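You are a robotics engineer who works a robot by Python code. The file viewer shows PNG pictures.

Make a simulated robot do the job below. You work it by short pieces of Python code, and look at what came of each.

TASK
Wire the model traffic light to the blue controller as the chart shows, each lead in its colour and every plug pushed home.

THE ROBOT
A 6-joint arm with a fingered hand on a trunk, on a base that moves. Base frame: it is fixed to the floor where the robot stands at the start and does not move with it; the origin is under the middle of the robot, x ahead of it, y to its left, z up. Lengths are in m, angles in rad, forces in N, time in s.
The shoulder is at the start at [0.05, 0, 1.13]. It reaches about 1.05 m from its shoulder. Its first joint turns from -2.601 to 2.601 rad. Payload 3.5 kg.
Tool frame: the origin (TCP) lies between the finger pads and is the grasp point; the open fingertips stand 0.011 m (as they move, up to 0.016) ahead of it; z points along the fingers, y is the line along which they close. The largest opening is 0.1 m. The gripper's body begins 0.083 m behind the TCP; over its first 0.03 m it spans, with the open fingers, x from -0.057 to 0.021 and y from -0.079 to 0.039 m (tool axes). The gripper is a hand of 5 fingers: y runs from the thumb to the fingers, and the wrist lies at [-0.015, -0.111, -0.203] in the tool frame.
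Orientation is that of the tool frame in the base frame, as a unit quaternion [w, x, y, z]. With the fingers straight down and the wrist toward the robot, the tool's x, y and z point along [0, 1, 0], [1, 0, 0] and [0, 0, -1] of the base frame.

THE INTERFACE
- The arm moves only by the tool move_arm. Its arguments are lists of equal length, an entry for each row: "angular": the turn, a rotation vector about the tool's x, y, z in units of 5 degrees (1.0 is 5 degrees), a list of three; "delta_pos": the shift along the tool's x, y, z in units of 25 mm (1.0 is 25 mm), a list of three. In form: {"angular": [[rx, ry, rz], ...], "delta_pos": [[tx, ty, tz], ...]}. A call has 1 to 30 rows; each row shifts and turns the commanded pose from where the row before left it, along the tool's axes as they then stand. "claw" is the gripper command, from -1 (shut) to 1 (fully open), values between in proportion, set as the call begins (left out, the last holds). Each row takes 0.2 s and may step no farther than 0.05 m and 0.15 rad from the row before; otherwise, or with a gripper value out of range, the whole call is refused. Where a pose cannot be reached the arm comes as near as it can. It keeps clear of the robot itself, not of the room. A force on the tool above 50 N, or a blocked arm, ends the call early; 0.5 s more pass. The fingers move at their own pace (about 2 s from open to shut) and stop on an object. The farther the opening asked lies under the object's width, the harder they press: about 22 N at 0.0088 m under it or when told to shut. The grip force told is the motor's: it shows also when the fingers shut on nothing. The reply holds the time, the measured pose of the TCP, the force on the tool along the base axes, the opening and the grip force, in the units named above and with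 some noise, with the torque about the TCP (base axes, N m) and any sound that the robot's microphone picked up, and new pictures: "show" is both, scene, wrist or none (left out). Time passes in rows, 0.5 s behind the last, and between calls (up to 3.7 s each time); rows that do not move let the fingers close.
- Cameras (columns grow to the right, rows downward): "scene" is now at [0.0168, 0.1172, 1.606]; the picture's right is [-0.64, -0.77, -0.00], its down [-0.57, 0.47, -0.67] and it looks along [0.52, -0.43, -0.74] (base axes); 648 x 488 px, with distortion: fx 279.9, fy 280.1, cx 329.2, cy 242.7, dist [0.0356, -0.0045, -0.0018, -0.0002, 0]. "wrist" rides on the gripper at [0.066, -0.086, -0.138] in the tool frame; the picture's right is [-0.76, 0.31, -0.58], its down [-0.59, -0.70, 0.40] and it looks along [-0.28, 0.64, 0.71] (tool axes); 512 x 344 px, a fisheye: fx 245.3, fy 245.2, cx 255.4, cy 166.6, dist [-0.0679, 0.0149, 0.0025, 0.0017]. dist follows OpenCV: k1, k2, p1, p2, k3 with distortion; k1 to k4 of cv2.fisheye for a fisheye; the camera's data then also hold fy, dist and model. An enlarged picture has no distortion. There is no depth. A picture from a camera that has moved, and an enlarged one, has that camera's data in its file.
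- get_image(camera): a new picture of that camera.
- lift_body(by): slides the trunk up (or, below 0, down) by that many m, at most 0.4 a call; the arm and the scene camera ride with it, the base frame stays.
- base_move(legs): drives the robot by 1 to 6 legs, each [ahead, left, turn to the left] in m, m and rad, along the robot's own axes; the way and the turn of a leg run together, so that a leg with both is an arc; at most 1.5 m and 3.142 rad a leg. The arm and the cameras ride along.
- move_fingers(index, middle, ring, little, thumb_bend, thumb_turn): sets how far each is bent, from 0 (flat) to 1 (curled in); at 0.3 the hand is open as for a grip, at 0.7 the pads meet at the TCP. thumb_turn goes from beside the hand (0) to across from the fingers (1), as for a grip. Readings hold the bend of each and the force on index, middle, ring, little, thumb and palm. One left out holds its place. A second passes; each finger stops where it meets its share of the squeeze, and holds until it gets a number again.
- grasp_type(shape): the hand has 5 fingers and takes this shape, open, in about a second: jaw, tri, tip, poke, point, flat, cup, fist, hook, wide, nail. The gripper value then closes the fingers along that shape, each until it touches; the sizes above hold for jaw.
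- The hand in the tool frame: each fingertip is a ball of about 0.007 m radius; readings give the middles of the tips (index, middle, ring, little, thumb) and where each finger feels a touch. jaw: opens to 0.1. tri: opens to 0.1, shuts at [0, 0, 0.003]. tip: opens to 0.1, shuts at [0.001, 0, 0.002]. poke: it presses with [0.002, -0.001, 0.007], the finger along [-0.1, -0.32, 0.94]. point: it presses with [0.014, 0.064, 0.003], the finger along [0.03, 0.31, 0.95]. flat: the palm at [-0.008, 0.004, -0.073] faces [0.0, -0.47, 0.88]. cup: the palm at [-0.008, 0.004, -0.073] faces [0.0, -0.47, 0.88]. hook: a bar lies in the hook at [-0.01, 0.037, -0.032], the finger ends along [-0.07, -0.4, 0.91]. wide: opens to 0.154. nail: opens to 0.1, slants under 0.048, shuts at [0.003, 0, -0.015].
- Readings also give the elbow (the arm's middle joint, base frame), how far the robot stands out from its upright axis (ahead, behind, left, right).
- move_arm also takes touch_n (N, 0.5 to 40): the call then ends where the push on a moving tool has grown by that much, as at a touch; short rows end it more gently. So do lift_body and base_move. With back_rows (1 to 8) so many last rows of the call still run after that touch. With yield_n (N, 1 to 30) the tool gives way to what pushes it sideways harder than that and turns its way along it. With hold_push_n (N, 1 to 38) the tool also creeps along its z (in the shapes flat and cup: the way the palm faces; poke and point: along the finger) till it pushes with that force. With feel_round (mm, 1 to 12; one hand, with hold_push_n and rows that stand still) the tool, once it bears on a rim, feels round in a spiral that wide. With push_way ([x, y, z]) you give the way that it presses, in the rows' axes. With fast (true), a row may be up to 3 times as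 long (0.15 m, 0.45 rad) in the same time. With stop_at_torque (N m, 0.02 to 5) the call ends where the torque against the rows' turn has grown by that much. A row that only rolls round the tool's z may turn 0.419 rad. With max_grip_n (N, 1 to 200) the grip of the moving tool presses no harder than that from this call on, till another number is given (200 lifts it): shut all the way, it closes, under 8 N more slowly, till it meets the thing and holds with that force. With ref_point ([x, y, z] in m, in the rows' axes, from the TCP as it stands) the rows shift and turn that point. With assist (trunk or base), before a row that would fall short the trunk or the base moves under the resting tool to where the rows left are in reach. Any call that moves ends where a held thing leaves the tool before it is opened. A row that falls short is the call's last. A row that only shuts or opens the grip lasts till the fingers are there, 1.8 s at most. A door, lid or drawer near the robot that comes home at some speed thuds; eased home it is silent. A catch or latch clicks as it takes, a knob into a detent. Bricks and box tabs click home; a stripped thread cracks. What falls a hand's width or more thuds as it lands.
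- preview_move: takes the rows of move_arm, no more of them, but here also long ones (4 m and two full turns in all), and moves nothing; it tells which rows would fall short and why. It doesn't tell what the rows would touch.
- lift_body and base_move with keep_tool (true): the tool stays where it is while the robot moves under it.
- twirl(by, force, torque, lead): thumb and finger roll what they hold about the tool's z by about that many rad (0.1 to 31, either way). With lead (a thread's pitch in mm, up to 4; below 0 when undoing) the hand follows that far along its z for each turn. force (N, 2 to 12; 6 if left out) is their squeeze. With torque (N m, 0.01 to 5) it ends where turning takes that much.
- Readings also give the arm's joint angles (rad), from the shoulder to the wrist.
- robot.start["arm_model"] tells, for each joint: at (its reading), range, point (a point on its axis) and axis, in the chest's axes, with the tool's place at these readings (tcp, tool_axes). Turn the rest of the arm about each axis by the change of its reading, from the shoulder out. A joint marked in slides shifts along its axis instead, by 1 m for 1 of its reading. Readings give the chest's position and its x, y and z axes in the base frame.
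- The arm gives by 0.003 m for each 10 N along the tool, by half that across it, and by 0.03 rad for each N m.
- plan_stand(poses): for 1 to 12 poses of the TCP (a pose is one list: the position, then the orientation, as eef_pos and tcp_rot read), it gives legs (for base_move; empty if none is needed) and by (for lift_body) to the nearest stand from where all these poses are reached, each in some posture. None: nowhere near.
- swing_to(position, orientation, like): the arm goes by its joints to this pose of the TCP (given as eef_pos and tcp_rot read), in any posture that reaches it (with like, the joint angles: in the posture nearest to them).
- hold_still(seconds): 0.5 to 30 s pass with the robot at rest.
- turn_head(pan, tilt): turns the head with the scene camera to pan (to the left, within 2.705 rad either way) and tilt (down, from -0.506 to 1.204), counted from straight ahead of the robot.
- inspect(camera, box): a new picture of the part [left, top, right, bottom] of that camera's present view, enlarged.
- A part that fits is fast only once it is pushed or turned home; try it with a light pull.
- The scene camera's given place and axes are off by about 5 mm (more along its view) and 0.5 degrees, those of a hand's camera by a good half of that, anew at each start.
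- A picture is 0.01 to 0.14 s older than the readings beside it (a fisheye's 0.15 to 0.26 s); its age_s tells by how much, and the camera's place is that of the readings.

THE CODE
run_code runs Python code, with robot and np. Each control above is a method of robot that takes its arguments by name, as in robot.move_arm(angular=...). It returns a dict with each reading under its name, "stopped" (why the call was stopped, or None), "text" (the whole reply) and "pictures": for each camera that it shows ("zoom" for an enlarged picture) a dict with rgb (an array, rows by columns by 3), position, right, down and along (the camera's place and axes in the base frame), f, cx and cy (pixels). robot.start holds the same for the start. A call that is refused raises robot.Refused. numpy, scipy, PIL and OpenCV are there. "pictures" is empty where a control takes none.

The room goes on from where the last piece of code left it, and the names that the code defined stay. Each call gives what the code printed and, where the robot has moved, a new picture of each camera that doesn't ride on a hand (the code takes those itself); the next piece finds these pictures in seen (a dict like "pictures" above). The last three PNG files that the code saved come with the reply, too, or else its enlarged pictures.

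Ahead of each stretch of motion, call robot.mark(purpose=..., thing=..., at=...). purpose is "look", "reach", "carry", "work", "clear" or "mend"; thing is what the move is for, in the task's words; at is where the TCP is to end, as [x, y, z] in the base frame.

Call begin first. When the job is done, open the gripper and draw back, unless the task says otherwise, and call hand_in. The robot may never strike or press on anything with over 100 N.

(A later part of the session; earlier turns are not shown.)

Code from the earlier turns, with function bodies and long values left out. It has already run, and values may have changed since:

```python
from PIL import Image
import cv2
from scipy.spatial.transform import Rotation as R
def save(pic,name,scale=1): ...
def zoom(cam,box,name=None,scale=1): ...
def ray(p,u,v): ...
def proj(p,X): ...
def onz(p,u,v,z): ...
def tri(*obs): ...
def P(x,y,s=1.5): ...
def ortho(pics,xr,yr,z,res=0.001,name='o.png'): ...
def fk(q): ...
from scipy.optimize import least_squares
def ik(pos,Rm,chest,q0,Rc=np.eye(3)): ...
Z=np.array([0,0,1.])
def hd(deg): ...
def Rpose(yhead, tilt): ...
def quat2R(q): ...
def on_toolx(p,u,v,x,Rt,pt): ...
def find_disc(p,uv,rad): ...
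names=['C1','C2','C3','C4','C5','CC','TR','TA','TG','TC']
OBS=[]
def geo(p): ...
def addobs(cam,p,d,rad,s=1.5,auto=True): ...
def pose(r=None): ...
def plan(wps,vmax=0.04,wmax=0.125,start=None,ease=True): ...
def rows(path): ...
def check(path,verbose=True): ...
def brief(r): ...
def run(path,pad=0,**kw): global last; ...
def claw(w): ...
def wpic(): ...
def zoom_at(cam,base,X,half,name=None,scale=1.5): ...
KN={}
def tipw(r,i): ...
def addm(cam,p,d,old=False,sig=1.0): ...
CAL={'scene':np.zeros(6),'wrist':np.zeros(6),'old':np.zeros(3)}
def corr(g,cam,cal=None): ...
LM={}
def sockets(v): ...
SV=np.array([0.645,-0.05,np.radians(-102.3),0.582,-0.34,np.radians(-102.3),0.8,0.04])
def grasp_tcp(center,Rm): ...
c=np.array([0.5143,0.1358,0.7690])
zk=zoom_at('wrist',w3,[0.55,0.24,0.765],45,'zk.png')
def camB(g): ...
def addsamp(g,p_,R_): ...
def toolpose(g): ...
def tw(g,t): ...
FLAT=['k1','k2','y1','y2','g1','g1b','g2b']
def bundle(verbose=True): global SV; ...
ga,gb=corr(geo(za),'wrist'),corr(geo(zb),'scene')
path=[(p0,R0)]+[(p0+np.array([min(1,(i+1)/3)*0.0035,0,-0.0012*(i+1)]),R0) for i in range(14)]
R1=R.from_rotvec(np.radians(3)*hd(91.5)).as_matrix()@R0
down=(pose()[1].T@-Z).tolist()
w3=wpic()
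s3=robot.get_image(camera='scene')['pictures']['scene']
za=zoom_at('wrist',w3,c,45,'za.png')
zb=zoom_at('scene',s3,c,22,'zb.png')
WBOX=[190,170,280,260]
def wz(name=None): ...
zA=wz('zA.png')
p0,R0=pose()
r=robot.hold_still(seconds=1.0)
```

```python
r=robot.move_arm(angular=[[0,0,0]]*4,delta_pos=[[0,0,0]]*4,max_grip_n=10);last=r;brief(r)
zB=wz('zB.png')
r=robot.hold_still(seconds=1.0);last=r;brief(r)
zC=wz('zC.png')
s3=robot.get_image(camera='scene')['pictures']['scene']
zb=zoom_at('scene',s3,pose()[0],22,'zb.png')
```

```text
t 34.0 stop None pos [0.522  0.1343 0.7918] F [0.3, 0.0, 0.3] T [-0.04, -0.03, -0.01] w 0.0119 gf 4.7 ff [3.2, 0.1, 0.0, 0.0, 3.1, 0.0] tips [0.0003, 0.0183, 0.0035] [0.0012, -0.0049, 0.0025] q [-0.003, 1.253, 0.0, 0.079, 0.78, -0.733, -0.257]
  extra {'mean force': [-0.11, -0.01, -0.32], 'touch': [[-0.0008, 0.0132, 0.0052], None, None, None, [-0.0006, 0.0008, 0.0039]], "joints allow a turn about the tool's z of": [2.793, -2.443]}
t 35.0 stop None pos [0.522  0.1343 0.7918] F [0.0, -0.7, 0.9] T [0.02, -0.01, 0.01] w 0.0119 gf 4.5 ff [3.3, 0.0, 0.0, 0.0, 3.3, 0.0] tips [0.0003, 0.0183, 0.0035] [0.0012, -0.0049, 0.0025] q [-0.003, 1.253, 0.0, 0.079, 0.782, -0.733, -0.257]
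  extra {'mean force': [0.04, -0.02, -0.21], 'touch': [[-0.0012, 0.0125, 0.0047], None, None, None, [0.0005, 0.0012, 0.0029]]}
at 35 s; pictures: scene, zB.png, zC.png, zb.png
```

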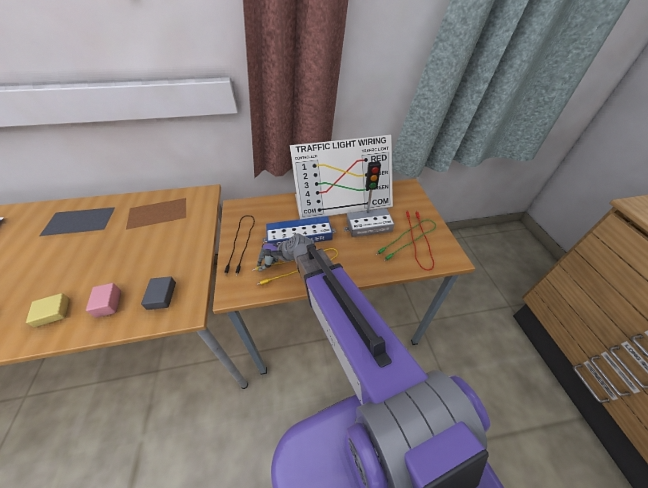

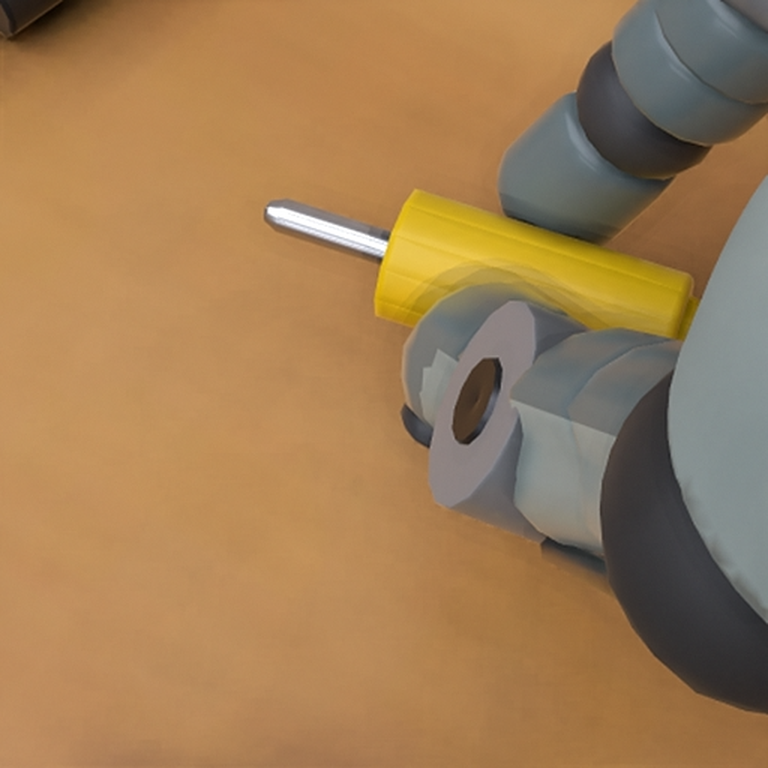

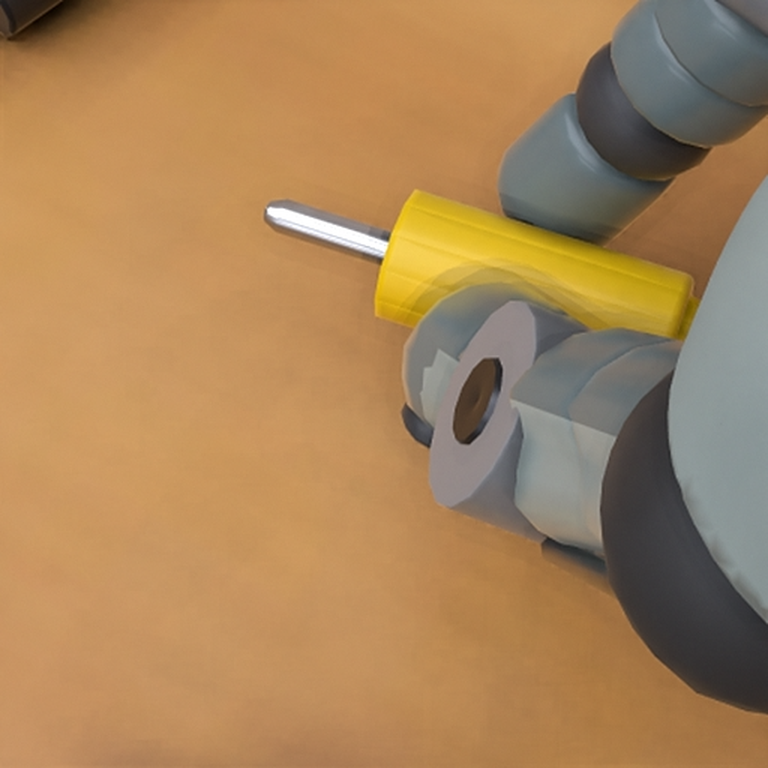

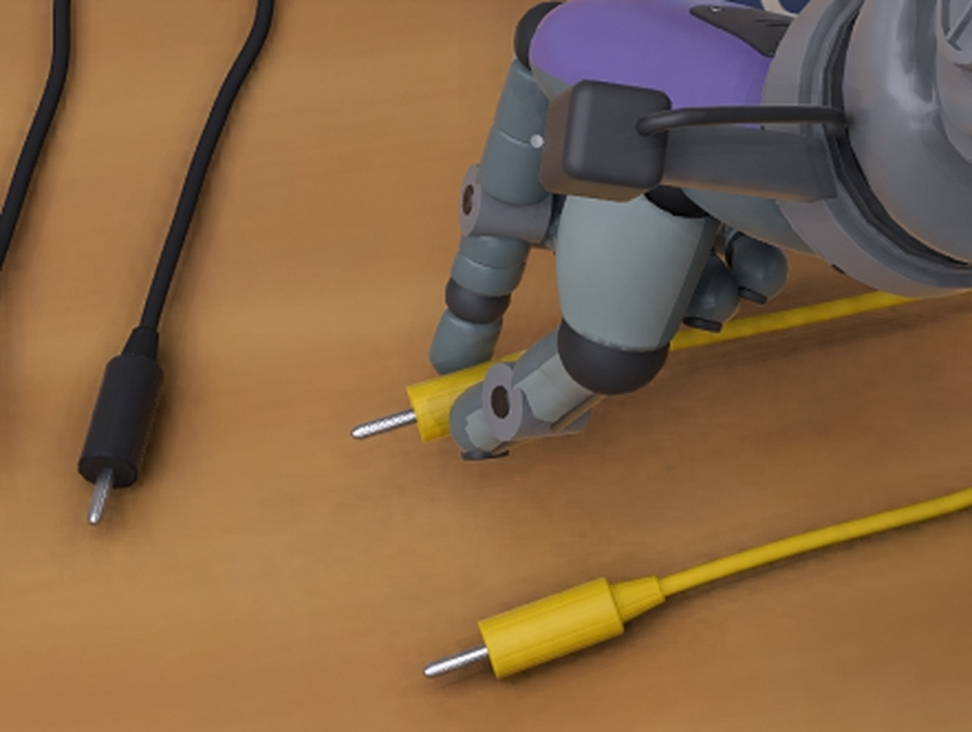

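```python
ZP=0.7665
def bundle(verbose=True,pn=0.0005,an=0.0008):
    global SV
    free=sorted({o[2] for o in OBS if o[2] not in names and o[2] not in KN})
    for n in free:
        if n not in LM: LM[n]=tri(*[(corr(o[1],o[0]),o[3],o[4]) for o in OBS if o[2]==n])[0]
    kk=[(o[0],)+tuple(np.round(o[1]['position'],5)) for o in OBS];keys=sorted(set(kk));ki=[keys.index(k) for k in kk]
    nf=3*len(free)
    x0=np.r_[CAL['scene'],CAL['wrist'],SV,np.array([LM[n] for n in free]).ravel(),np.zeros(6*len(keys))]
    first={k:OBS[ki.index(k)] for k in range(len(keys))}
    Bs=np.array([camB(first[k][1]) for k in range(len(keys))]);Ps=np.array([first[k][1]['position'] for k in range(len(keys))]);isw=np.array([k[0]=='wrist' for k in keys])
    F=np.array([[o[1]['f'],o[1]['cx'],o[1]['cy'],o[3],o[4],o[1].get('sig',0.7)] for o in OBS]);ki=np.array(ki)
    def f(x,ret=False):
        L=sockets(x[12:20]);L.update(KN);L.update({n:x[20+3*i:23+3*i] for i,n in enumerate(free)})
        E=x[20+nf:].reshape(-1,6);e=np.where(isw[:,None],x[6:12],x[:6])+E
        pos=Ps+np.einsum('kij,kj->ki',Bs,e[:,:3]);B=Bs@R.from_rotvec(e[:,3:]).as_matrix()
        X=np.array([L[o[2]] for o in OBS])-pos[ki];cc=np.einsum('kij,ki->kj',B[ki],X)
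        res=(F[:,:1]*cc[:,:2]/cc[:,2:]+F[:,1:3]-F[:,3:5])/F[:,5:]
        if ret: return res,L,E
        zs=np.array([L[n][2] for n in FLAT if n in L])
        return np.r_[res.ravel(),x[:6]/[.004,.004,.008,.007,.007,.007],x[6:12]/[.0025,.0025,.004,.004,.004,.004],(x[19]-0.04)/0.0005,(zs-zs.mean())/0.0004,(zs.mean()-ZP)/0.0008,(E/[pn,pn,pn,an,an,an]).ravel()]
    s=least_squares(f,x0,x_scale=0.001,method='lm');x=s.x
    CAL.update(scene=x[:6],wrist=x[6:12],old=np.zeros(3));SV=x[12:20]
    res,L,E=f(x,True);LM.update({n:L[n] for n in L if n not in KN})
    if verbose:
        sd=np.sqrt(np.diag(np.linalg.inv(s.jac.T@s.jac)))
        print('cost',round(2*s.cost,1),'cal',CAL['scene'],CAL['wrist'],'\nsd',sd[:20],'\nSV',SV,np.degrees(SV[[2,5]]),'rms',res.std().round(2),'worst',[(OBS[i][0],OBS[i][2],res[i].round(1)) for i in np.argsort(-np.abs(res).max(1))[:6]])
        if verbose>1:
            for k,e in zip(keys,E): print(k[0],np.array(k[1:]),e)
    return L
for pn,an in((0.0001,0.0002),(0.001,0.002),(0.0005,0.0008)):
    L=bundle(2,pn,an);print(L['y1'],L['C1'],L['TC'])
```

```text
cost 74.2 cal [-0.0003  0.002   0.0055  0.0074 -0.0015 -0.0021] [ 0.0005  0.0014 -0.001   0.0017 -0.0039  0.0059] 
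sd [0.0021 0.0015 0.0007 0.0015 0.0019 0.0008 0.0006 0.0006 0.0011 0.0014
 0.0017 0.0015 0.0009 0.0005 0.0023 0.0008 0.0006 0.0032 0.0009 0.0001] 
SV [ 0.643  -0.053  -1.7816  0.5811 -0.3424 -1.7822  0.8036  0.0402] [-102.0764 -102.1145] rms 0.54 worst [('wrist', 'y1', array([-0.7, -1.9])), ('wrist', 'y1', array([0.7, 1.8])), ('wrist', 'k2', array([ 1.4, -0.3])), ('wrist', 'TR', array([-1.3, -0.2])), ('scene', 'i1', array([0.3, 1.3])), ('wrist', 'TG', array([-1.2, -0.3]))]
scene [-0.1308  0.1377  1.6051] [ 0.      0.     -0.     -0.0002  0.      0.    ]
scene [-0.129   0.1399  1.6048] [ 0.      0.0001 -0.     -0.0002 -0.     -0.0001]
scene [-0.129   0.1399  1.6049] [-0.      0.     -0.     -0.     -0.0001  0.    ]
scene [0.0168 0.1172 1.606 ] [ 0.     -0.0001  0.      0.0005  0.0001  0.    ]
wrist [-0.0492 -0.4793  1.1126] [ 0.0001  0.      0.     -0.0002  0.0003  0.0002]
wrist [ 0.1112 -0.4806  1.1123] [-0.0002 -0.     -0.0001  0.0002 -0.0004 -0.0001]
wrist [0.4287 0.1054 0.9284] [-0.  0. -0. -0. -0. -0.]
wrist [0.4294 0.1061 0.9247] [ 0.      0.0001 -0.     -0.0001  0.     -0.    ]
wrist [0.4328 0.1086 0.9663] [ 0.     -0.0001  0.0001  0.0001  0.0001  0.    ]
[0.5148 0.1636 0.7671] [0.664  0.0452 0.8036] [ 0.5685 -0.4013  0.8036]
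cost 15.5 cal [-0.0001  0.0012  0.0061  0.006  -0.0013 -0.0014] [ 0.0001  0.0018 -0.0006  0.0031 -0.0023  0.0026] 
sd [0.0029 0.0026 0.0011 0.003  0.0028 0.0017 0.0009 0.001  0.0014 0.0028
 0.0026 0.0022 0.0012 0.0006 0.0029 0.0014 0.0008 0.0036 0.001  0.0001] 
SV [ 0.6416 -0.0531 -1.7827  0.5795 -0.3417 -1.7809  0.8045  0.0401] [-102.1415 -102.0362] rms 0.25 worst [('scene', 'i2', array([0.3, 0.9])), ('scene', 'i1', array([0.2, 0.8])), ('wrist', 'k2', array([ 0.8, -0. ])), ('scene', 't4', array([-0.1, -0.6])), ('wrist', 'y1', array([-0.6, -0.4])), ('wrist', 'i4', array([-0.3, -0.6]))]
scene [-0.1308  0.1377  1.6051] [-0.      0.0001 -0.0002  0.0001 -0.      0.0001]
scene [-0.129   0.1399  1.6048] [-0.      0.0001 -0.     -0.0001 -0.     -0.0003]
scene [-0.129   0.1399  1.6049] [ 0.0001  0.     -0.0001  0.     -0.0002  0.0003]
scene [0.0168 0.1172 1.606 ] [-0.     -0.0001  0.0004  0.0005  0.0002 -0.0002]
wrist [-0.0492 -0.4793  1.1126] [ 0.0002 -0.     -0.0001  0.0003  0.0003  0.0006]
wrist [ 0.1112 -0.4806  1.1123] [-0.0006 -0.0002 -0.0006  0.0009 -0.0014  0.0003]
wrist [0.4287 0.1054 0.9284] [-0.0001  0.0001 -0.     -0.      0.      0.0001]
wrist [0.4294 0.1061 0.9247] [ 0.0004  0.0006  0.     -0.0004  0.0003 -0.0002]
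wrist [0.4328 0.1086 0.9663] [ 0.     -0.0001  0.0007  0.      0.0002 -0.0002]
[0.5149 0.1632 0.7665] [0.6627 0.0448 0.8045] [ 0.567  -0.4005  0.8045]
cost 22.6 cal [ 0.0002  0.0019  0.0059  0.007  -0.0017 -0.0016] [ 0.0003  0.0021 -0.0005  0.004  -0.0027  0.0032] 
sd [0.0026 0.0022 0.0009 0.0024 0.0024 0.0012 0.0008 0.0008 0.0013 0.0023
 0.0023 0.0019 0.0011 0.0005 0.0026 0.0012 0.0008 0.0034 0.001  0.0001] 
SV [ 0.642  -0.0532 -1.7823  0.58   -0.342  -1.7808  0.8044  0.0401] [-102.1187 -102.0351] rms 0.28 worst [('scene', 'i2', array([0.4, 1. ])), ('scene', 'i1', array([0.2, 0.9])), ('wrist', 'k2', array([0.9, 0. ])), ('wrist', 'y1', array([-0.7, -0.6])), ('wrist', 'k1', array([-0.2,  0.7])), ('scene', 'g1', array([ 0. , -0.6]))]
scene [-0.1308  0.1377  1.6051] [-0.      0.0001 -0.0001 -0.0001  0.      0.    ]
scene [-0.129   0.1399  1.6048] [ 0.      0.0001 -0.     -0.0003 -0.     -0.0001]
scene [-0.129   0.1399  1.6049] [-0.      0.     -0.0001 -0.0001 -0.0002  0.0001]
scene [0.0168 0.1172 1.606 ] [ 0.     -0.0002  0.0002  0.0005  0.0001 -0.    ]
wrist [-0.0492 -0.4793  1.1126] [ 0.0003  0.0001  0.0001 -0.0002  0.0005  0.0003]
wrist [ 0.1112 -0.4806  1.1123] [-0.0005 -0.0002 -0.0004  0.0005 -0.0008 -0.0001]
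wrist [0.4287 0.1054 0.9284] [-0.0001 -0.     -0.0001  0.     -0.0001  0.    ]
wrist [0.4294 0.1061 0.9247] [ 0.0003  0.0004 -0.     -0.0002  0.0001 -0.0001]
wrist [0.4328 0.1086 0.9663] [ 0.0001 -0.0002  0.0003  0.0001  0.0001 -0.    ]
[0.5149 0.1633 0.7666] [0.6631 0.0448 0.8044] [ 0.5675 -0.4009  0.8044]
at 35 s; pictures: none, as the robot has not moved
```

```python
from scipy.ndimage import map_coordinates, gaussian_filter
DIM=dict(rb=0.0066,rp=0.00185,lp=0.014,lb=0.028,bev=0.0005,tipc=0.0016)
def plug_edges(F,a,o,D):
    # F front-face centre, a axis (to the tip), o camera place; returns 3D edge points, outward helper points and tags
    v=o-F;vp=v-(v@a)*a;d=np.linalg.norm(vp);e1=vp/d;e2=np.cross(a,e1)
    E=[];N=[];T=[]
    def sil(r,ss,tag):
        ca=r/d;sa=np.sqrt(1-ca*ca)
        for sg in (1,-1):
            n=ca*e1+sg*sa*e2
            for s in ss: E.append(F+s*a+r*n);N.append(n);T.append(tag+('+' if sg>0 else '-'))
    sil(D['rb'],-np.linspace(0.0015,D['lb']-0.0015,16),'b')
    sil(D['rp'],np.linspace(0.003,D['lp']-0.003,8),'p')
    for th in np.radians(np.r_[np.linspace(-72,-24,7),np.linspace(24,72,7)]):
        sg=1 if v@a<0 else -1
        n=sg*np.cos(th)*e1+np.sin(th)*e2
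        E.append(F+(D['rb']-D['bev'])*n);N.append(a);T.append('f')
    for th in np.radians(np.r_[np.linspace(-76,-48,4),np.linspace(48,76,4)]):
        sg=1 if (v+D['lb']*a)@a>0 else -1
        n=sg*np.cos(th)*e1+np.sin(th)*e2
        E.append(F-D['lb']*a+(D['rb']-D['bev'])*n);N.append(-a);T.append('r')
    for k in (-0.0003,0,0.0003): E.append(F+D['lp']*a+k*e2);N.append(a);T.append('t')
    return np.array(E),np.array(N),np.array(T)
def pj(g,X):
    X=np.atleast_2d(X)-g['position'];z=X@g['along']
    return np.stack([g['f']*(X@g['right'])/z+g['cx'],g['f']*(X@g['down'])/z+g['cy']],1)
def fit_plug(pic,g,F,a,prior=None,free_dim=(),wins=(9,5,3),name=None,skip=(),verbose=True):
    im=gaussian_filter(pic['rgb'].astype(np.float32),(0.6,0.6,0));D=dict(DIM);F=np.array(F,float);a=np.array(a,float)/np.linalg.norm(a)
    for win in wins:
        E,N,T=plug_edges(F,a,g['position'],D);uv=pj(g,E);nn=pj(g,E+1e-4*N)-uv;nn/=np.linalg.norm(nn,axis=1,keepdims=True)
        ts=np.arange(-win-1,win+1.01,0.25);M=np.zeros_like(uv);ok=np.zeros(len(uv),bool)
        def samp(P_): return np.stack([map_coordinates(im[...,k],[P_[...,1],P_[...,0]],order=1,mode='nearest') for k in range(3)],-1)
        ins=samp(uv-nn*(win+3));isb=np.array([t[0] in 'bfr' for t in T])
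        ch=ins/np.maximum(ins.sum(1,keepdims=True),1);ref=np.median(ch[np.array([t[0] in'f' for t in T])],0)
        for i in range(len(uv)):
            if T[i] in skip or not(3<uv[i,0]<im.shape[1]-4 and 3<uv[i,1]<im.shape[0]-4): continue
            if isb[i] and np.abs(ch[i]-ref).max()>0.075: continue
            pr=samp(uv[i]+ts[:,None]*nn[i])
            if T[i][0] in 'pt': pr=pr/pr.sum(1,keepdims=True)*400
            gr=np.linalg.norm(pr[6:]-pr[:-6],axis=1);tt=ts[3:-3]
            j=np.argmax(gr*(1-0.25*(tt/win)**2))
            if gr[j]<10: continue
            m=(np.abs(tt-tt[j])<=1.0);wgt=np.maximum(gr[m]-0.6*gr[j],0)
            M[i]=uv[i]+nn[i]*(tt[m]@wgt/wgt.sum());ok[i]=True
        b1=np.cross(a,g['along']);b1/=np.linalg.norm(b1);b2=np.cross(a,b1);F0,a0=F.copy(),a.copy();D0=dict(D)
        def un(x):
            aa=a0+x[3]*b1*30+x[4]*b2*30;DD=dict(D0)
            for k,n in enumerate(free_dim): DD[n]=D0[n]+x[5+k]
            return F0+x[:3],aa/np.linalg.norm(aa),DD
        sg=np.array([1.5 if t[0] in 'pt' else 0.6 for t in T])
        def f(x):
            F_,a_,D_=un(x);e=plug_edges(F_,a_,g['position'],D_)[0]
            r_=(((pj(g,e)-M)*nn).sum(1)/sg)[ok];r_=np.sign(r_)*np.sqrt(2*np.log1p(r_**2/2))
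            return np.r_[r_,prior(F_,a_) if prior else []]
        s=least_squares(f,np.zeros(5+len(free_dim)),x_scale=1e-4,diff_step=None,method='trf',jac='3-point');F,a,D=un(s.x)
    if name:
        sc=1.5;out=cv2.resize(pic['rgb'],None,fx=sc,fy=sc,interpolation=cv2.INTER_CUBIC)
        E=plug_edges(F,a,g['position'],D)[0]
        for q,m_,k in zip(pj(g,E),M,ok):
            cv2.circle(out,tuple(np.round((q+.5)*sc-.5).astype(int).tolist()),2,(255,0,255) if k else (0,255,255),-1)
        Image.fromarray(out).save(name)
    sd=np.sqrt(np.diag(np.linalg.pinv(s.jac.T@s.jac)))
    if verbose: print('fit n',ok.sum(),'of',len(ok),'rms',np.sqrt(np.mean(s.fun**2)).round(2),'sd pos',sd[:3],'sd ang',np.degrees(sd[3:5]*30).round(2),{k:round(D[k],5) for k in free_dim})
    return F,a,D
def flat_init(g,tip,rear,z=None):
    z=z or ZP;t=onz(g,*P(*tip),z);r_=onz(g,*P(*rear),z);a=(t-r_)/np.linalg.norm(t-r_);return t-a*DIM['lp'],a
flatprior=lambda F,a:[(F[2]-ZP)/0.0001,a[2]/0.002]
gA=corr(geo(zA),'wrist');F,a=flat_init(gA,(261,215),(682,300))
F,a,D=fit_plug(zA,gA,F,a,flatprior,('rb','rp','lp','lb'),name='fA.png');print(F,a)
gk=corr(geo(zk),'wrist');Fk,ak=flat_init(gk,(360,321),(612,190))
Fk,ak,Dk=fit_plug(zk,gk,Fk,ak,flatprior,('rb','rp','lp','lb'),name='fk.png');print(Fk,ak)
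```

```text
fit n 54 of 73 rms 0.6 sd pos [0.0001 0.     0.0001] sd ang [0.24 0.23] {'rb': np.float64(0.00646), 'rp': np.float64(0.0014), 'lp': np.float64(0.01388), 'lb': np.float64(-0.00926)}
[0.5273 0.1497 0.7665] [-0.0282  0.9996  0.0003]
fit n 63 of 73 rms 0.71 sd pos [0.0001 0.0001 0.0001] sd ang [0.23 0.21] {'rb': np.float64(0.00646), 'rp': np.float64(0.0012), 'lp': np.float64(0.01358), 'lb': np.float64(0.02736)}
[0.5691 0.2519 0.7665] [-0.9094  0.4159  0.0003]
at 35 s; pictures: fA.png, fk.png
```

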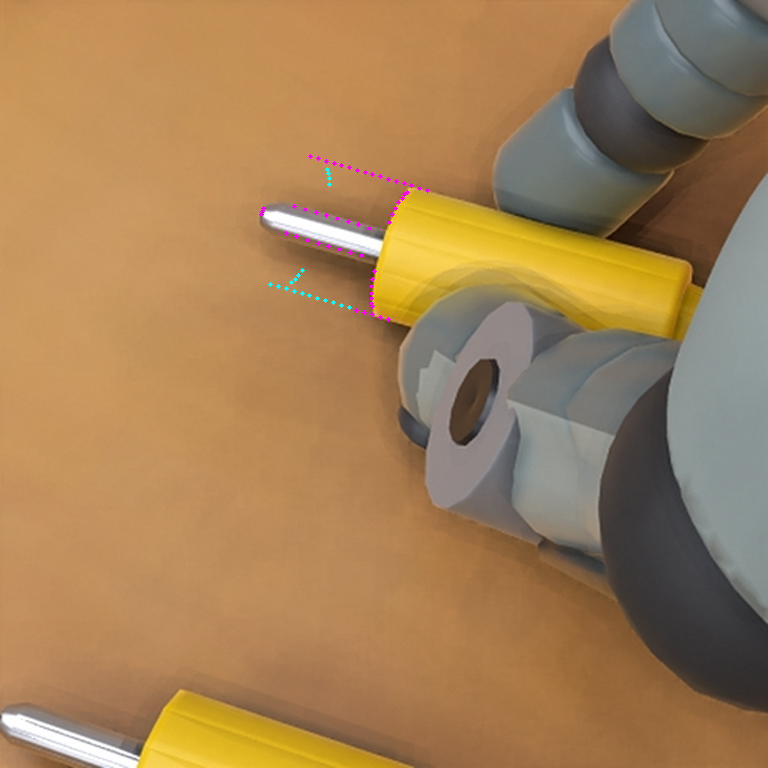

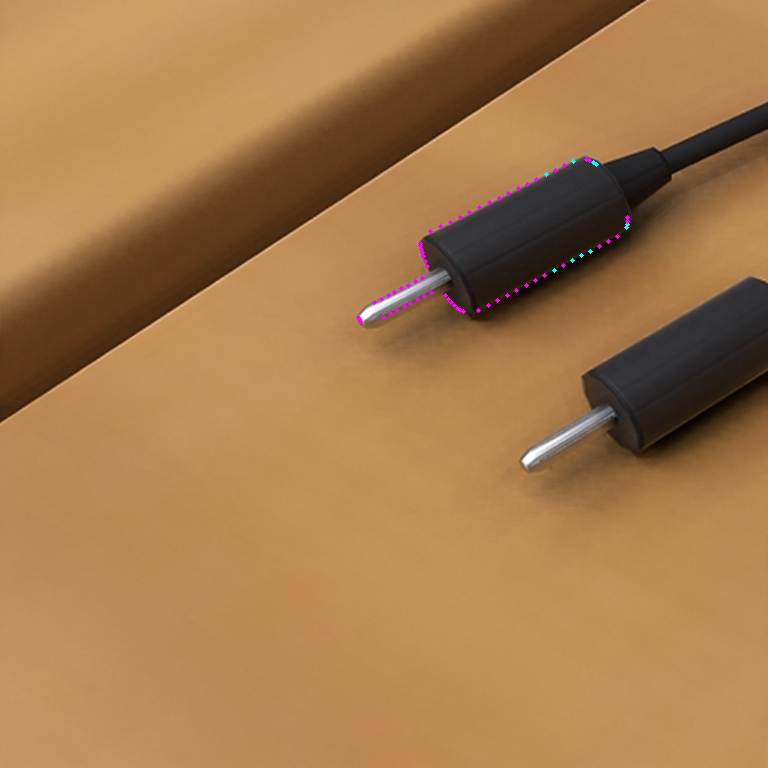

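```python
DIM.update(rb=0.00648,rp=0.00145,lp=0.0139,lb=0.0278)
F,a=flat_init(gA,(261,215),(682,300))
F,a,D=fit_plug(zA,gA,F,a,flatprior,name='fA.png')
pA,RA=toolpose(zA);Ft=RA.T@(F-pA);a_t=RA.T@a
print('on table, in tool',Ft,a_t,'tip',Ft+0.014*a_t,'mid',Ft-0.014*a_t)
def toolcam(z):
    g=corr(geo(z),'wrist');p_,R_=toolpose(z);h=dict(g)
    h.update(position=R_.T@(g['position']-p_),right=R_.T@g['right'],down=R_.T@g['down'],along=R_.T@g['along']);return h
def held(z,Ft,a_t,mid0=None,name='fC.png',sp=0.0008,sa=0.15):
    g=toolcam(z);mid0=Ft-0.014*a_t if mid0 is None else mid0
    v=mid0-g['position'];v/=np.linalg.norm(v);a0=a_t.copy()
    pr=lambda F,a:[(F-0.014*a-mid0)@v/sp,(a-a0)@v/sa]
    F_,a_,_=fit_plug(z,g,Ft,a_t,pr,name=name,wins=(12,6,3,3))
    print('held F',F_,'axis',a_,'tilt',np.degrees(np.arctan2(a_[2],a_[0])).round(1),'side',np.degrees(np.arcsin(a_[1])).round(1),'tip',F_+0.014*a_,'mid',F_-0.014*a_)
    return F_,a_
MID0=Ft-0.014*a_t
Fh,ah=held(zC,Ft,a_t,MID0)
Fh2,ah2=held(zB,Ft,a_t,MID0,name=None,sp=0.01)
def insert_R(a_t,yhead):
    R0=Rpose(yhead,-55);aw=R0@a_t;ax=np.cross(aw,-Z)
    return R.from_rotvec(ax/max(np.linalg.norm(ax),1e-9)*np.arcsin(np.linalg.norm(ax))).as_matrix()@R0
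Ri=insert_R(ah,78);tip_t=Fh+0.014*ah
hover=LM['C1']+[0,0,0.02]-Ri@tip_t;print(hover)
path=plan([([0.545,0.115,0.865],Rpose(15,15)),([0.61,0.07,0.885],Rpose(55,-30)),(hover,Ri)],vmax=0.03,wmax=0.12)
print(check(path)[0])
```

```text
fit n 55 of 73 rms 0.96 sd pos [0.0001 0.     0.0001] sd ang [0.13 0.16] {}
on table, in tool [0.0094 0.0063 0.0127] [ 0.82   -0.0078  0.5723] tip [0.0209 0.0062 0.0208] mid [-0.0021  0.0064  0.0047]
fit n 55 of 73 rms 0.81 sd pos [0.0002 0.0002 0.0003] sd ang [0.17 0.62] {}
held F [0.0088 0.0069 0.0136] axis [0.8488 0.0018 0.5287] tilt 31.9 side 0.1 tip [0.0207 0.007  0.021 ] mid [-0.0031  0.0069  0.0062]
fit n 55 of 73 rms 0.75 sd pos [0.0002 0.0002 0.0004] sd ang [0.17 0.64] {}
held F [0.0086 0.0074 0.0143] axis [0.8471 0.0046 0.5314] tilt 32.1 side 0.3 tip [0.0204 0.0074 0.0217] mid [-0.0033  0.0073  0.0068]
[0.6549 0.0395 0.853 ]
rows 20 min [-0.05  1.25  0.    0.08  0.35 -0.88 -2.59] max [ 0.06  1.48  0.    0.12  1.17 -0.55 -0.26] maxstep [0.02 0.06 0.   0.01 0.18 0.06 0.27]
True
at 35 s; pictures: fA.png, fC.png
```

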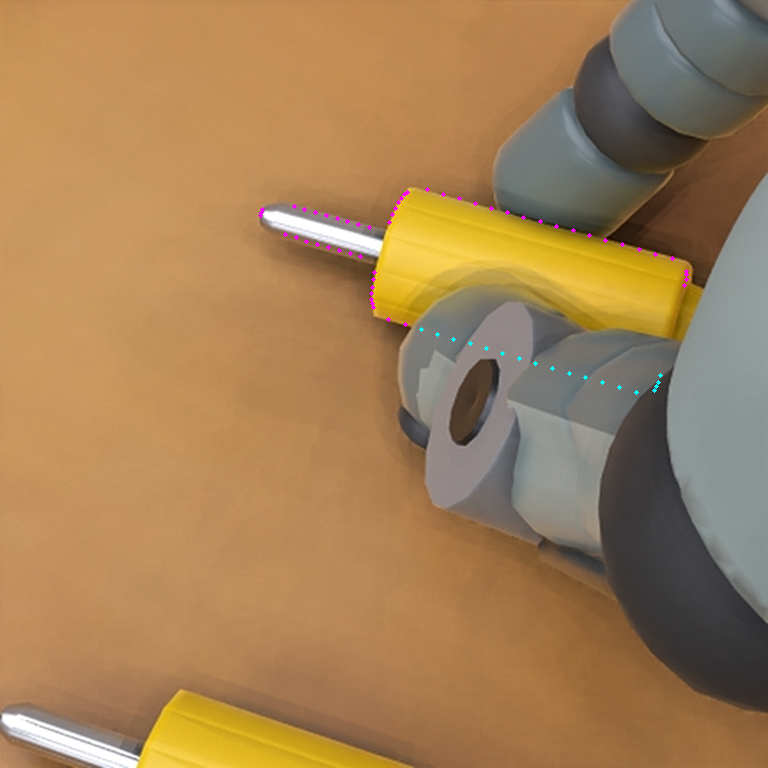

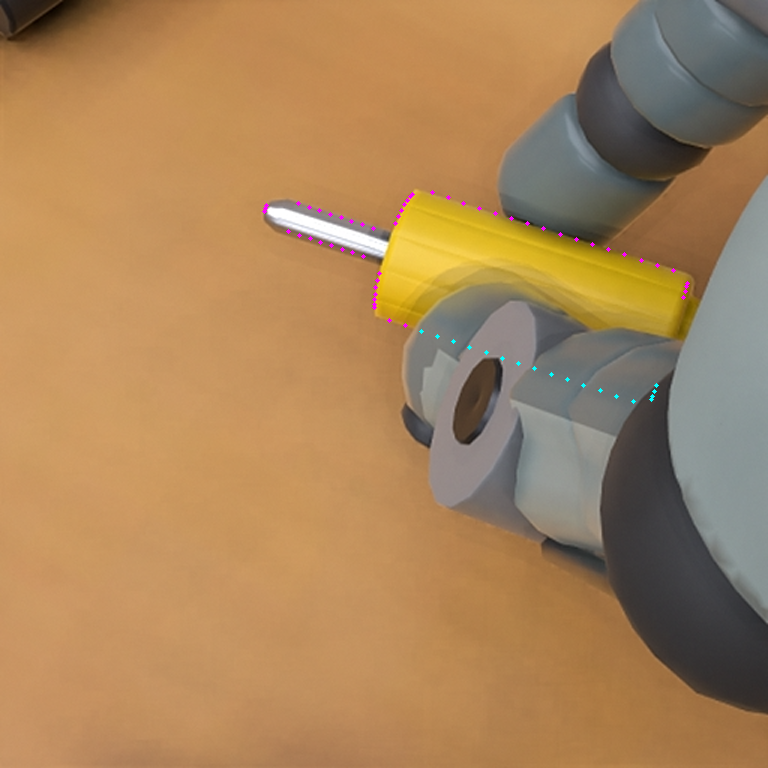

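```python
r=run(path)
r=robot.hold_still(seconds=0.5);last=r;brief(r)
w4=wpic();save(w4,'w4.png',2);addsamp(w4,*pose())
s4=robot.get_image(camera='scene')['pictures']['scene']
zD=wz();Fh,ah=held(zD,Fh,ah,MID0,name='fD.png')
zb=zoom_at('scene',s4,[0.56,0.0,0.8],55,'zb.png')
```

```text
t 39.4 stop None pos [0.6541 0.0389 0.8517] F [-0.6, 0.1, -0.9] T [-0.01, -0.01, 0.0] w 0.0083 gf 4.6 ff [3.5, 0.0, 0.0, 0.0, 3.6, 0.0] tips [0.001, 0.0171, 0.0043] [0.0011, -0.0058, 0.0033] q [0.063, 1.306, 0.0, 0.12, 1.178, -0.564, -2.59]
  extra {'touch': [[-0.0001, 0.0115, 0.0051], None, None, None, [-0.0004, 0.0006, 0.004]], "joints allow a turn about the tool's z of": [0.524, -2.094]}
t 39.9 stop None pos [0.654  0.039  0.8518] F [0.1, 1.1, -0.5] T [-0.02, 0.03, 0.01] w 0.0083 gf 4.9 ff [3.4, 0.0, 0.0, 0.1, 3.6, 0.0] tips [0.001, 0.0171, 0.0043] [0.0011, -0.0058, 0.0033] q [0.061, 1.306, 0.0, 0.12, 1.176, -0.562, -2.587]
  extra {'mean force': [-0.29, -0.07, -0.19], 'touch': [[0.0005, 0.0121, 0.0055], None, None, None, [-0.0003, 0.0001, 0.0036]]}
fit n 49 of 73 rms 1.14 sd pos [0.0002 0.0002 0.0003] sd ang [0.18 0.88] {}
held F [0.0098 0.0052 0.0121] axis [ 0.8931 -0.0026  0.4498] tilt 26.7 side -0.1 tip [0.0224 0.0051 0.0184] mid [-0.0027  0.0052  0.0058]
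at 40 s; pictures: scene, w4.png, fD.png, zb.png
```

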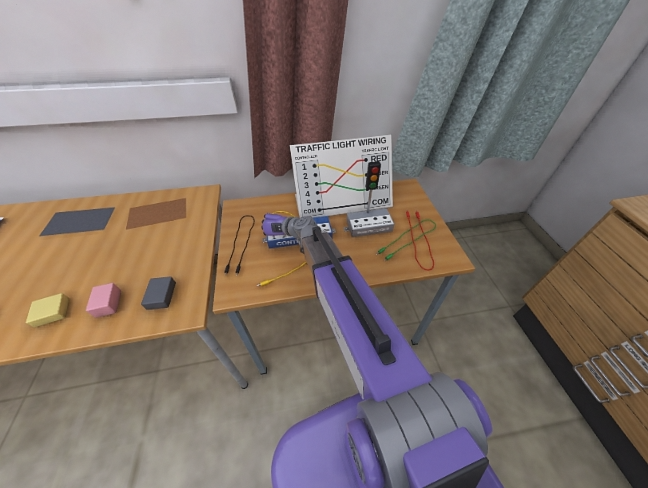

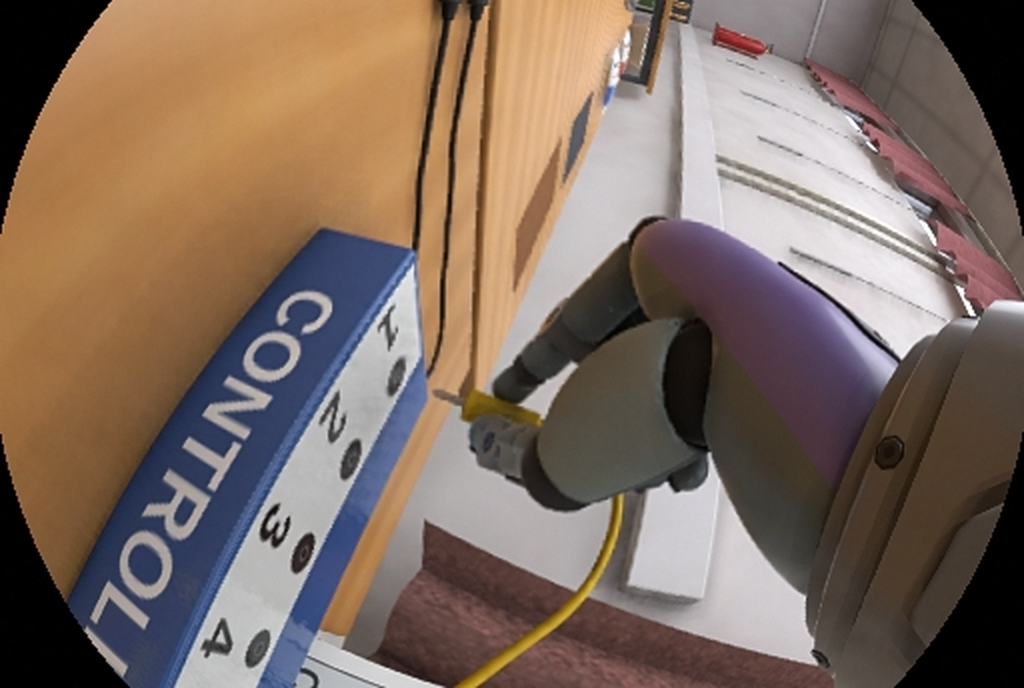

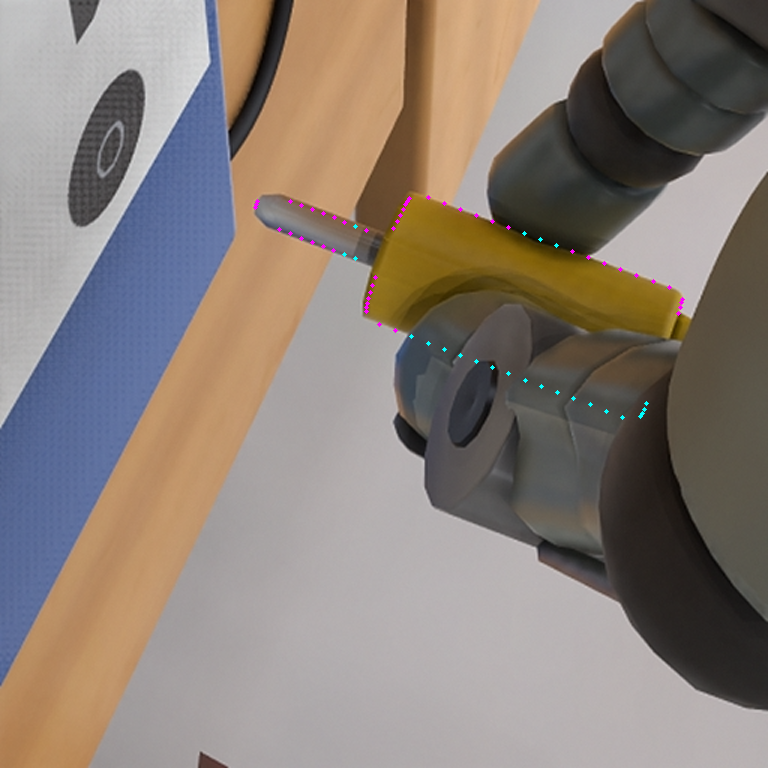

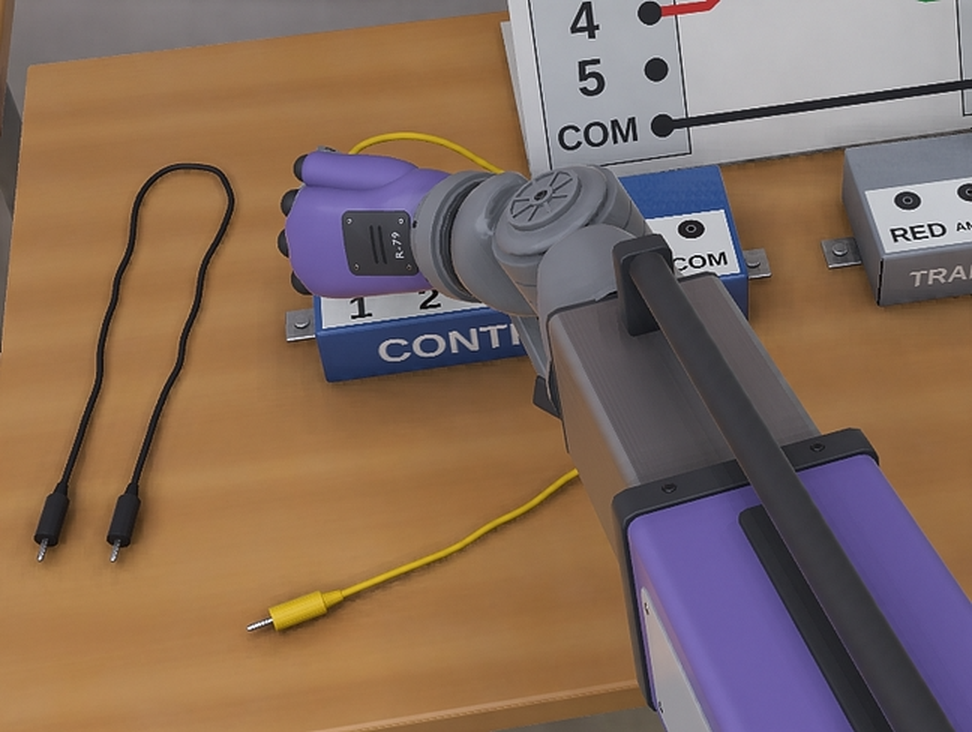

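```python
def obs_sockets(cam,base,ns,half=None,name=None):
    got=[]
    for n in ns:
        uv=proj(corr(geo(base),cam),LM[n])[0];h,w_=base['rgb'].shape[:2]
        if not(8<uv[0]<w_-8 and 8<uv[1]<h-8): continue
        z=zoom_at(cam,corr(base,cam),LM[n],half or (42 if cam=='wrist' else 30));g=corr(geo(z),cam)
        q=pj(g,LM[n])[0];rad=0.0082*g['f']/((LM[n]-g['position'])@g['along'])
        f=fit_socket(z,g,LM[n])
        if f is None: print(n,'none');continue
        print(n,q.round(1),np.round(f,2));gg=geo(z);gg['sig']=1.0
        OBS.append((cam,gg,n,f[0],f[1]));got.append(z)
    return got
def fit_socket(z,g,C,rd=0.008):
    im=gaussian_filter(cv2.cvtColor(z['rgb'],cv2.COLOR_RGB2GRAY).astype(np.float32),0.8)
    th=np.linspace(0,2*np.pi,60,endpoint=False);cir=np.stack([np.cos(th),np.sin(th),0*th],1);off=np.zeros(2);rr=rd
    for win in (12,6,3):
        uv=pj(g,C+rr*cir);tg=np.roll(uv,-1,0)-np.roll(uv,1,0);nn=np.stack([tg[:,1],-tg[:,0]],1);nn/=np.linalg.norm(nn,axis=1,keepdims=True)
        c0=pj(g,C)[0];nn*=np.sign(((uv-c0)*nn).sum(1))[:,None]
        ts=np.arange(-win,win+.01,0.25);Pp=uv[:,None]+off+ts[None,:,None]*nn[:,None]
        pr=map_coordinates(im,[Pp[...,1],Pp[...,0]],order=1,mode='nearest');gr=pr[:,6:]-pr[:,:-6];j=gr.argmax(1);gm=gr.max(1)
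        ok=gm>max(12,0.45*np.percentile(gm,80))
        if ok.sum()<25: return None
        d=ts[3:-3][j];A=np.c_[nn,((uv-c0)*nn).sum(1)/rr*1e-3]
        s=least_squares(lambda x:np.r_[(A@x-d)[ok]],np.zeros(3),loss='cauchy',f_scale=0.7)
        off+=s.x[:2];rr+=s.x[2]*1e-3
    return (*(c0+off),rr*1000,ok.sum(),np.median(np.abs(s.fun)))
got=obs_sockets('wrist',w4,['C1','C2','C3','C4'])
L=bundle(2);print(LM['C1'])
im=Image.fromarray(zD['rgb'][90:260,140:480]).resize((1360,680),Image.BICUBIC);im.save('big.png')
```

```text
C1 [273.9 243.3] [279.27 241.7    8.28  60.     0.22]
C2 [291.4 226. ] [294.07 228.95   8.25  60.     0.04]
C3 [307.2 202.2] [306.55 209.61   8.3   60.     0.04]
C4 [302.3 278.5] [298.   291.15   8.39  60.     0.25]
cost 29.8 cal [-0.0017  0.0016  0.0061  0.0067  0.0002 -0.0017] [-0.0001  0.003   0.0011  0.0074 -0.0029  0.0036] 
sd [0.0025 0.0021 0.0008 0.0022 0.0023 0.0011 0.0006 0.0005 0.0008 0.0015
 0.0022 0.0017 0.0008 0.0004 0.0022 0.0009 0.0005 0.0034 0.0006 0.0001] 
SV [ 0.641  -0.0532 -1.7814  0.579  -0.3416 -1.7817  0.8053  0.0401] [-102.0653 -102.0847] rms 0.28 worst [('scene', 'i2', array([0.3, 1. ])), ('scene', 'i1', array([0.1, 0.9])), ('wrist', 'k2', array([ 0.7, -0.2])), ('scene', 'g1', array([-0.1, -0.7])), ('wrist', 'C1', array([-0.1,  0.7])), ('scene', 'y2', array([-0.5, -0.3]))]
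scene [-0.1308  0.1377  1.6051] [-0.      0.0001 -0.     -0.0001 -0.      0.0001]
scene [-0.129   0.1399  1.6048] [-0.      0.0001 -0.     -0.0002 -0.0001 -0.0001]
scene [-0.129   0.1399  1.6049] [-0.      0.     -0.     -0.     -0.0002  0.0001]
scene [0.0168 0.1172 1.606 ] [ 0.0001 -0.0001  0.0001  0.0004  0.0003 -0.0001]
wrist [-0.0492 -0.4793  1.1126] [ 0.0004  0.0001  0.0001 -0.0002  0.0006  0.0003]
wrist [ 0.1112 -0.4806  1.1123] [-0.0006 -0.0003 -0.0005  0.0007 -0.0009 -0.0002]
wrist [0.4287 0.1054 0.9284] [-0.0002 -0.0001 -0.0001  0.0001 -0.0001  0.    ]
wrist [0.4294 0.1061 0.9247] [ 0.0004  0.0004  0.     -0.0002  0.0002 -0.0001]
wrist [0.4328 0.1086 0.9663] [ 0.0002  0.      0.     -0.      0.0001 -0.0001]
wrist [ 0.4842 -0.0142  0.8697] [-0.0002 -0.0001  0.0005 -0.      0.      0.0001]
[0.6619 0.0448 0.8053]
at 40 s; pictures: big.png
```

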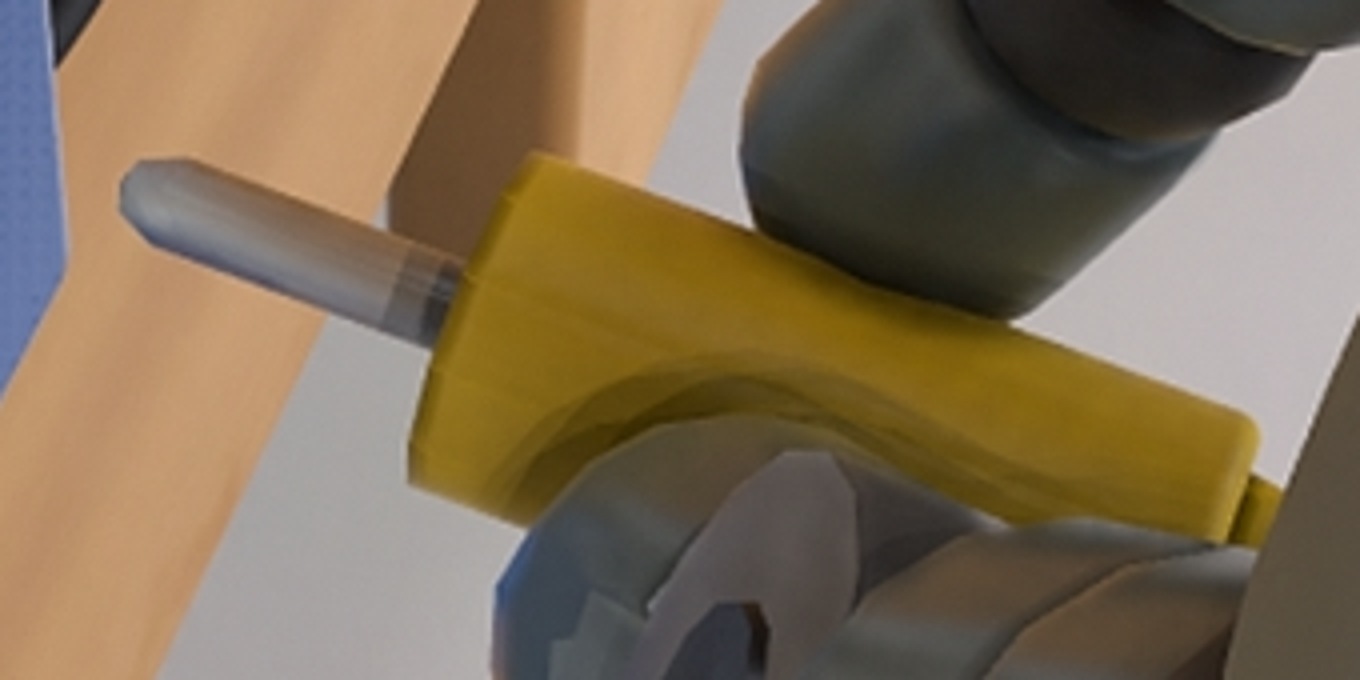

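```python
def table_ref(z,tip,rear,name=None):
    g=corr(geo(z),'wrist');F,a=flat_init(g,tip,rear);F,a,_=fit_plug(z,g,F,a,flatprior,name=name)
    p_,R_=toolpose(z);return R_.T@(F-p_),R_.T@a
Ft,a_t=table_ref(zA,(261,215),(682,300));MID0=Ft-0.014*a_t;SIDE0=a_t[1];print(MID0,a_t)
def held(z,Ft,a_t,mid0,name='fC.png',sp=0.0008,side=None,wins=(12,6,3,3)):
    g=toolcam(z);v=mid0-g['position'];v/=np.linalg.norm(v);side=SIDE0 if side is None else side
    pr=lambda F,a:[(F-0.014*a-mid0)@v/sp,(a[1]-side)/0.015]
    F_,a_,_=fit_plug(z,g,Ft,a_t,pr,name=name,wins=wins)
    print('held F',F_,'tilt',np.degrees(np.arctan2(a_[2],a_[0])).round(1),'side',np.degrees(np.arcsin(a_[1])).round(1),'tip',F_+0.014*a_,'mid',F_-0.014*a_)
    return F_,a_
Fh,ah=held(zD,Fh,ah,MID0,name=None)
def state(z,sock):
    p_,R_=toolpose(z);tip=p_+R_@(Fh+0.014*ah);aw=R_@ah
    g=corr(geo(z),'wrist');f=fit_socket(z,g,LM[sock]);S=LM[sock].copy()
    if f is not None:
        o,d=ray(g,f[0],f[1]);S2=o+d*((S-o)@d);print('socket seen shift',(S2-S)*1000,np.round(f[2:],2))
        if np.linalg.norm(S2-S)<0.002: S=S2
    print('tip-socket mm',((tip-S)*1000).round(2),'axis lean deg',np.degrees(aw[:2]).round(1),'tcp',p_)
    return p_,R_,tip,aw,S
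def align(st,h,maxrot=None):
    p_,R_,tip,aw,S=st;ax=np.cross(aw,-Z);Rn=R.from_rotvec(ax).as_matrix()@R_
    pn=S+[0,0,h]-Rn@(Fh+0.014*ah);return (p_,R_),(pn,Rn)
st=state(zD,'C1');a0,a1=align(st,0.003)
path=plan([a1],vmax=0.008,wmax=0.04,start=a0);print(check(path)[0])
r=run(path,pad=2)
r=robot.hold_still(seconds=0.5);last=r
zE=wz();addsamp(zE,*pose());Fh,ah=held(zE,Fh,ah,MID0,name='fE.png');st=state(zE,'C1')
```

```text
fit n 55 of 73 rms 0.91 sd pos [0.0001 0.     0.0001] sd ang [0.12 0.16] {}
[-0.0018  0.0061  0.0047] [ 0.82   -0.0037  0.5724]
fit n 49 of 73 rms 1.09 sd pos [0.0001 0.0002 0.0002] sd ang [0.17 0.77] {}
held F [0.0102 0.0051 0.0125] tilt 28.8 side 1.2 tip [0.0224 0.0054 0.0193] mid [-0.0021  0.0048  0.0058]
socket seen shift [0.0336 0.0196 0.1091] [ 8.16 60.    0.02]
tip-socket mm [-3.8  -2.18 17.23] axis lean deg [-2.8  2. ] tcp [0.6526 0.0383 0.8519]
rows 2 min [ 0.05  1.27  0.    0.12  1.18 -0.56 -2.73] max [ 0.06  1.3   0.    0.12  1.27 -0.51 -2.59] maxstep [0.01 0.02 0.   0.   0.05 0.03 0.08]
True
t 40.8 stop None pos [0.656  0.0431 0.8366] F [0.3, 0.1, -0.2] T [0.0, 0.0, -0.01] w 0.0083 gf 3.9 ff [3.5, 0.0, 0.0, 0.0, 3.6, 0.1] tips [0.001, 0.0171, 0.0043] [0.0011, -0.0058, 0.0033] q [0.049, 1.272, 0.0, 0.122, 1.253, -0.515, -2.714]
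  extra {'mean force': [0.34, -0.02, -0.25], 'touch': [[-0.0002, 0.0119, 0.0043], None, None, None, [-0.0003, 0.0002, 0.0037]], "joints allow a turn about the tool's z of": [0.349, -2.269]}
fit n 50 of 73 rms 1.02 sd pos [0.0002 0.0002 0.0003] sd ang [0.2  0.99] {}
held F [0.0105 0.0048 0.0122] tilt 27.5 side 0.5 tip [0.0229 0.0049 0.0187] mid [-0.0019  0.0047  0.0058]
socket seen shift [-0.3142  0.1536 -1.0011] [ 8.16 60.    0.21]
tip-socket mm [-0.13  0.43  2.63] axis lean deg [-1.9 -0.7] tcp [0.6555 0.0424 0.8362]
at 41 s; pictures: scene, fE.png
```

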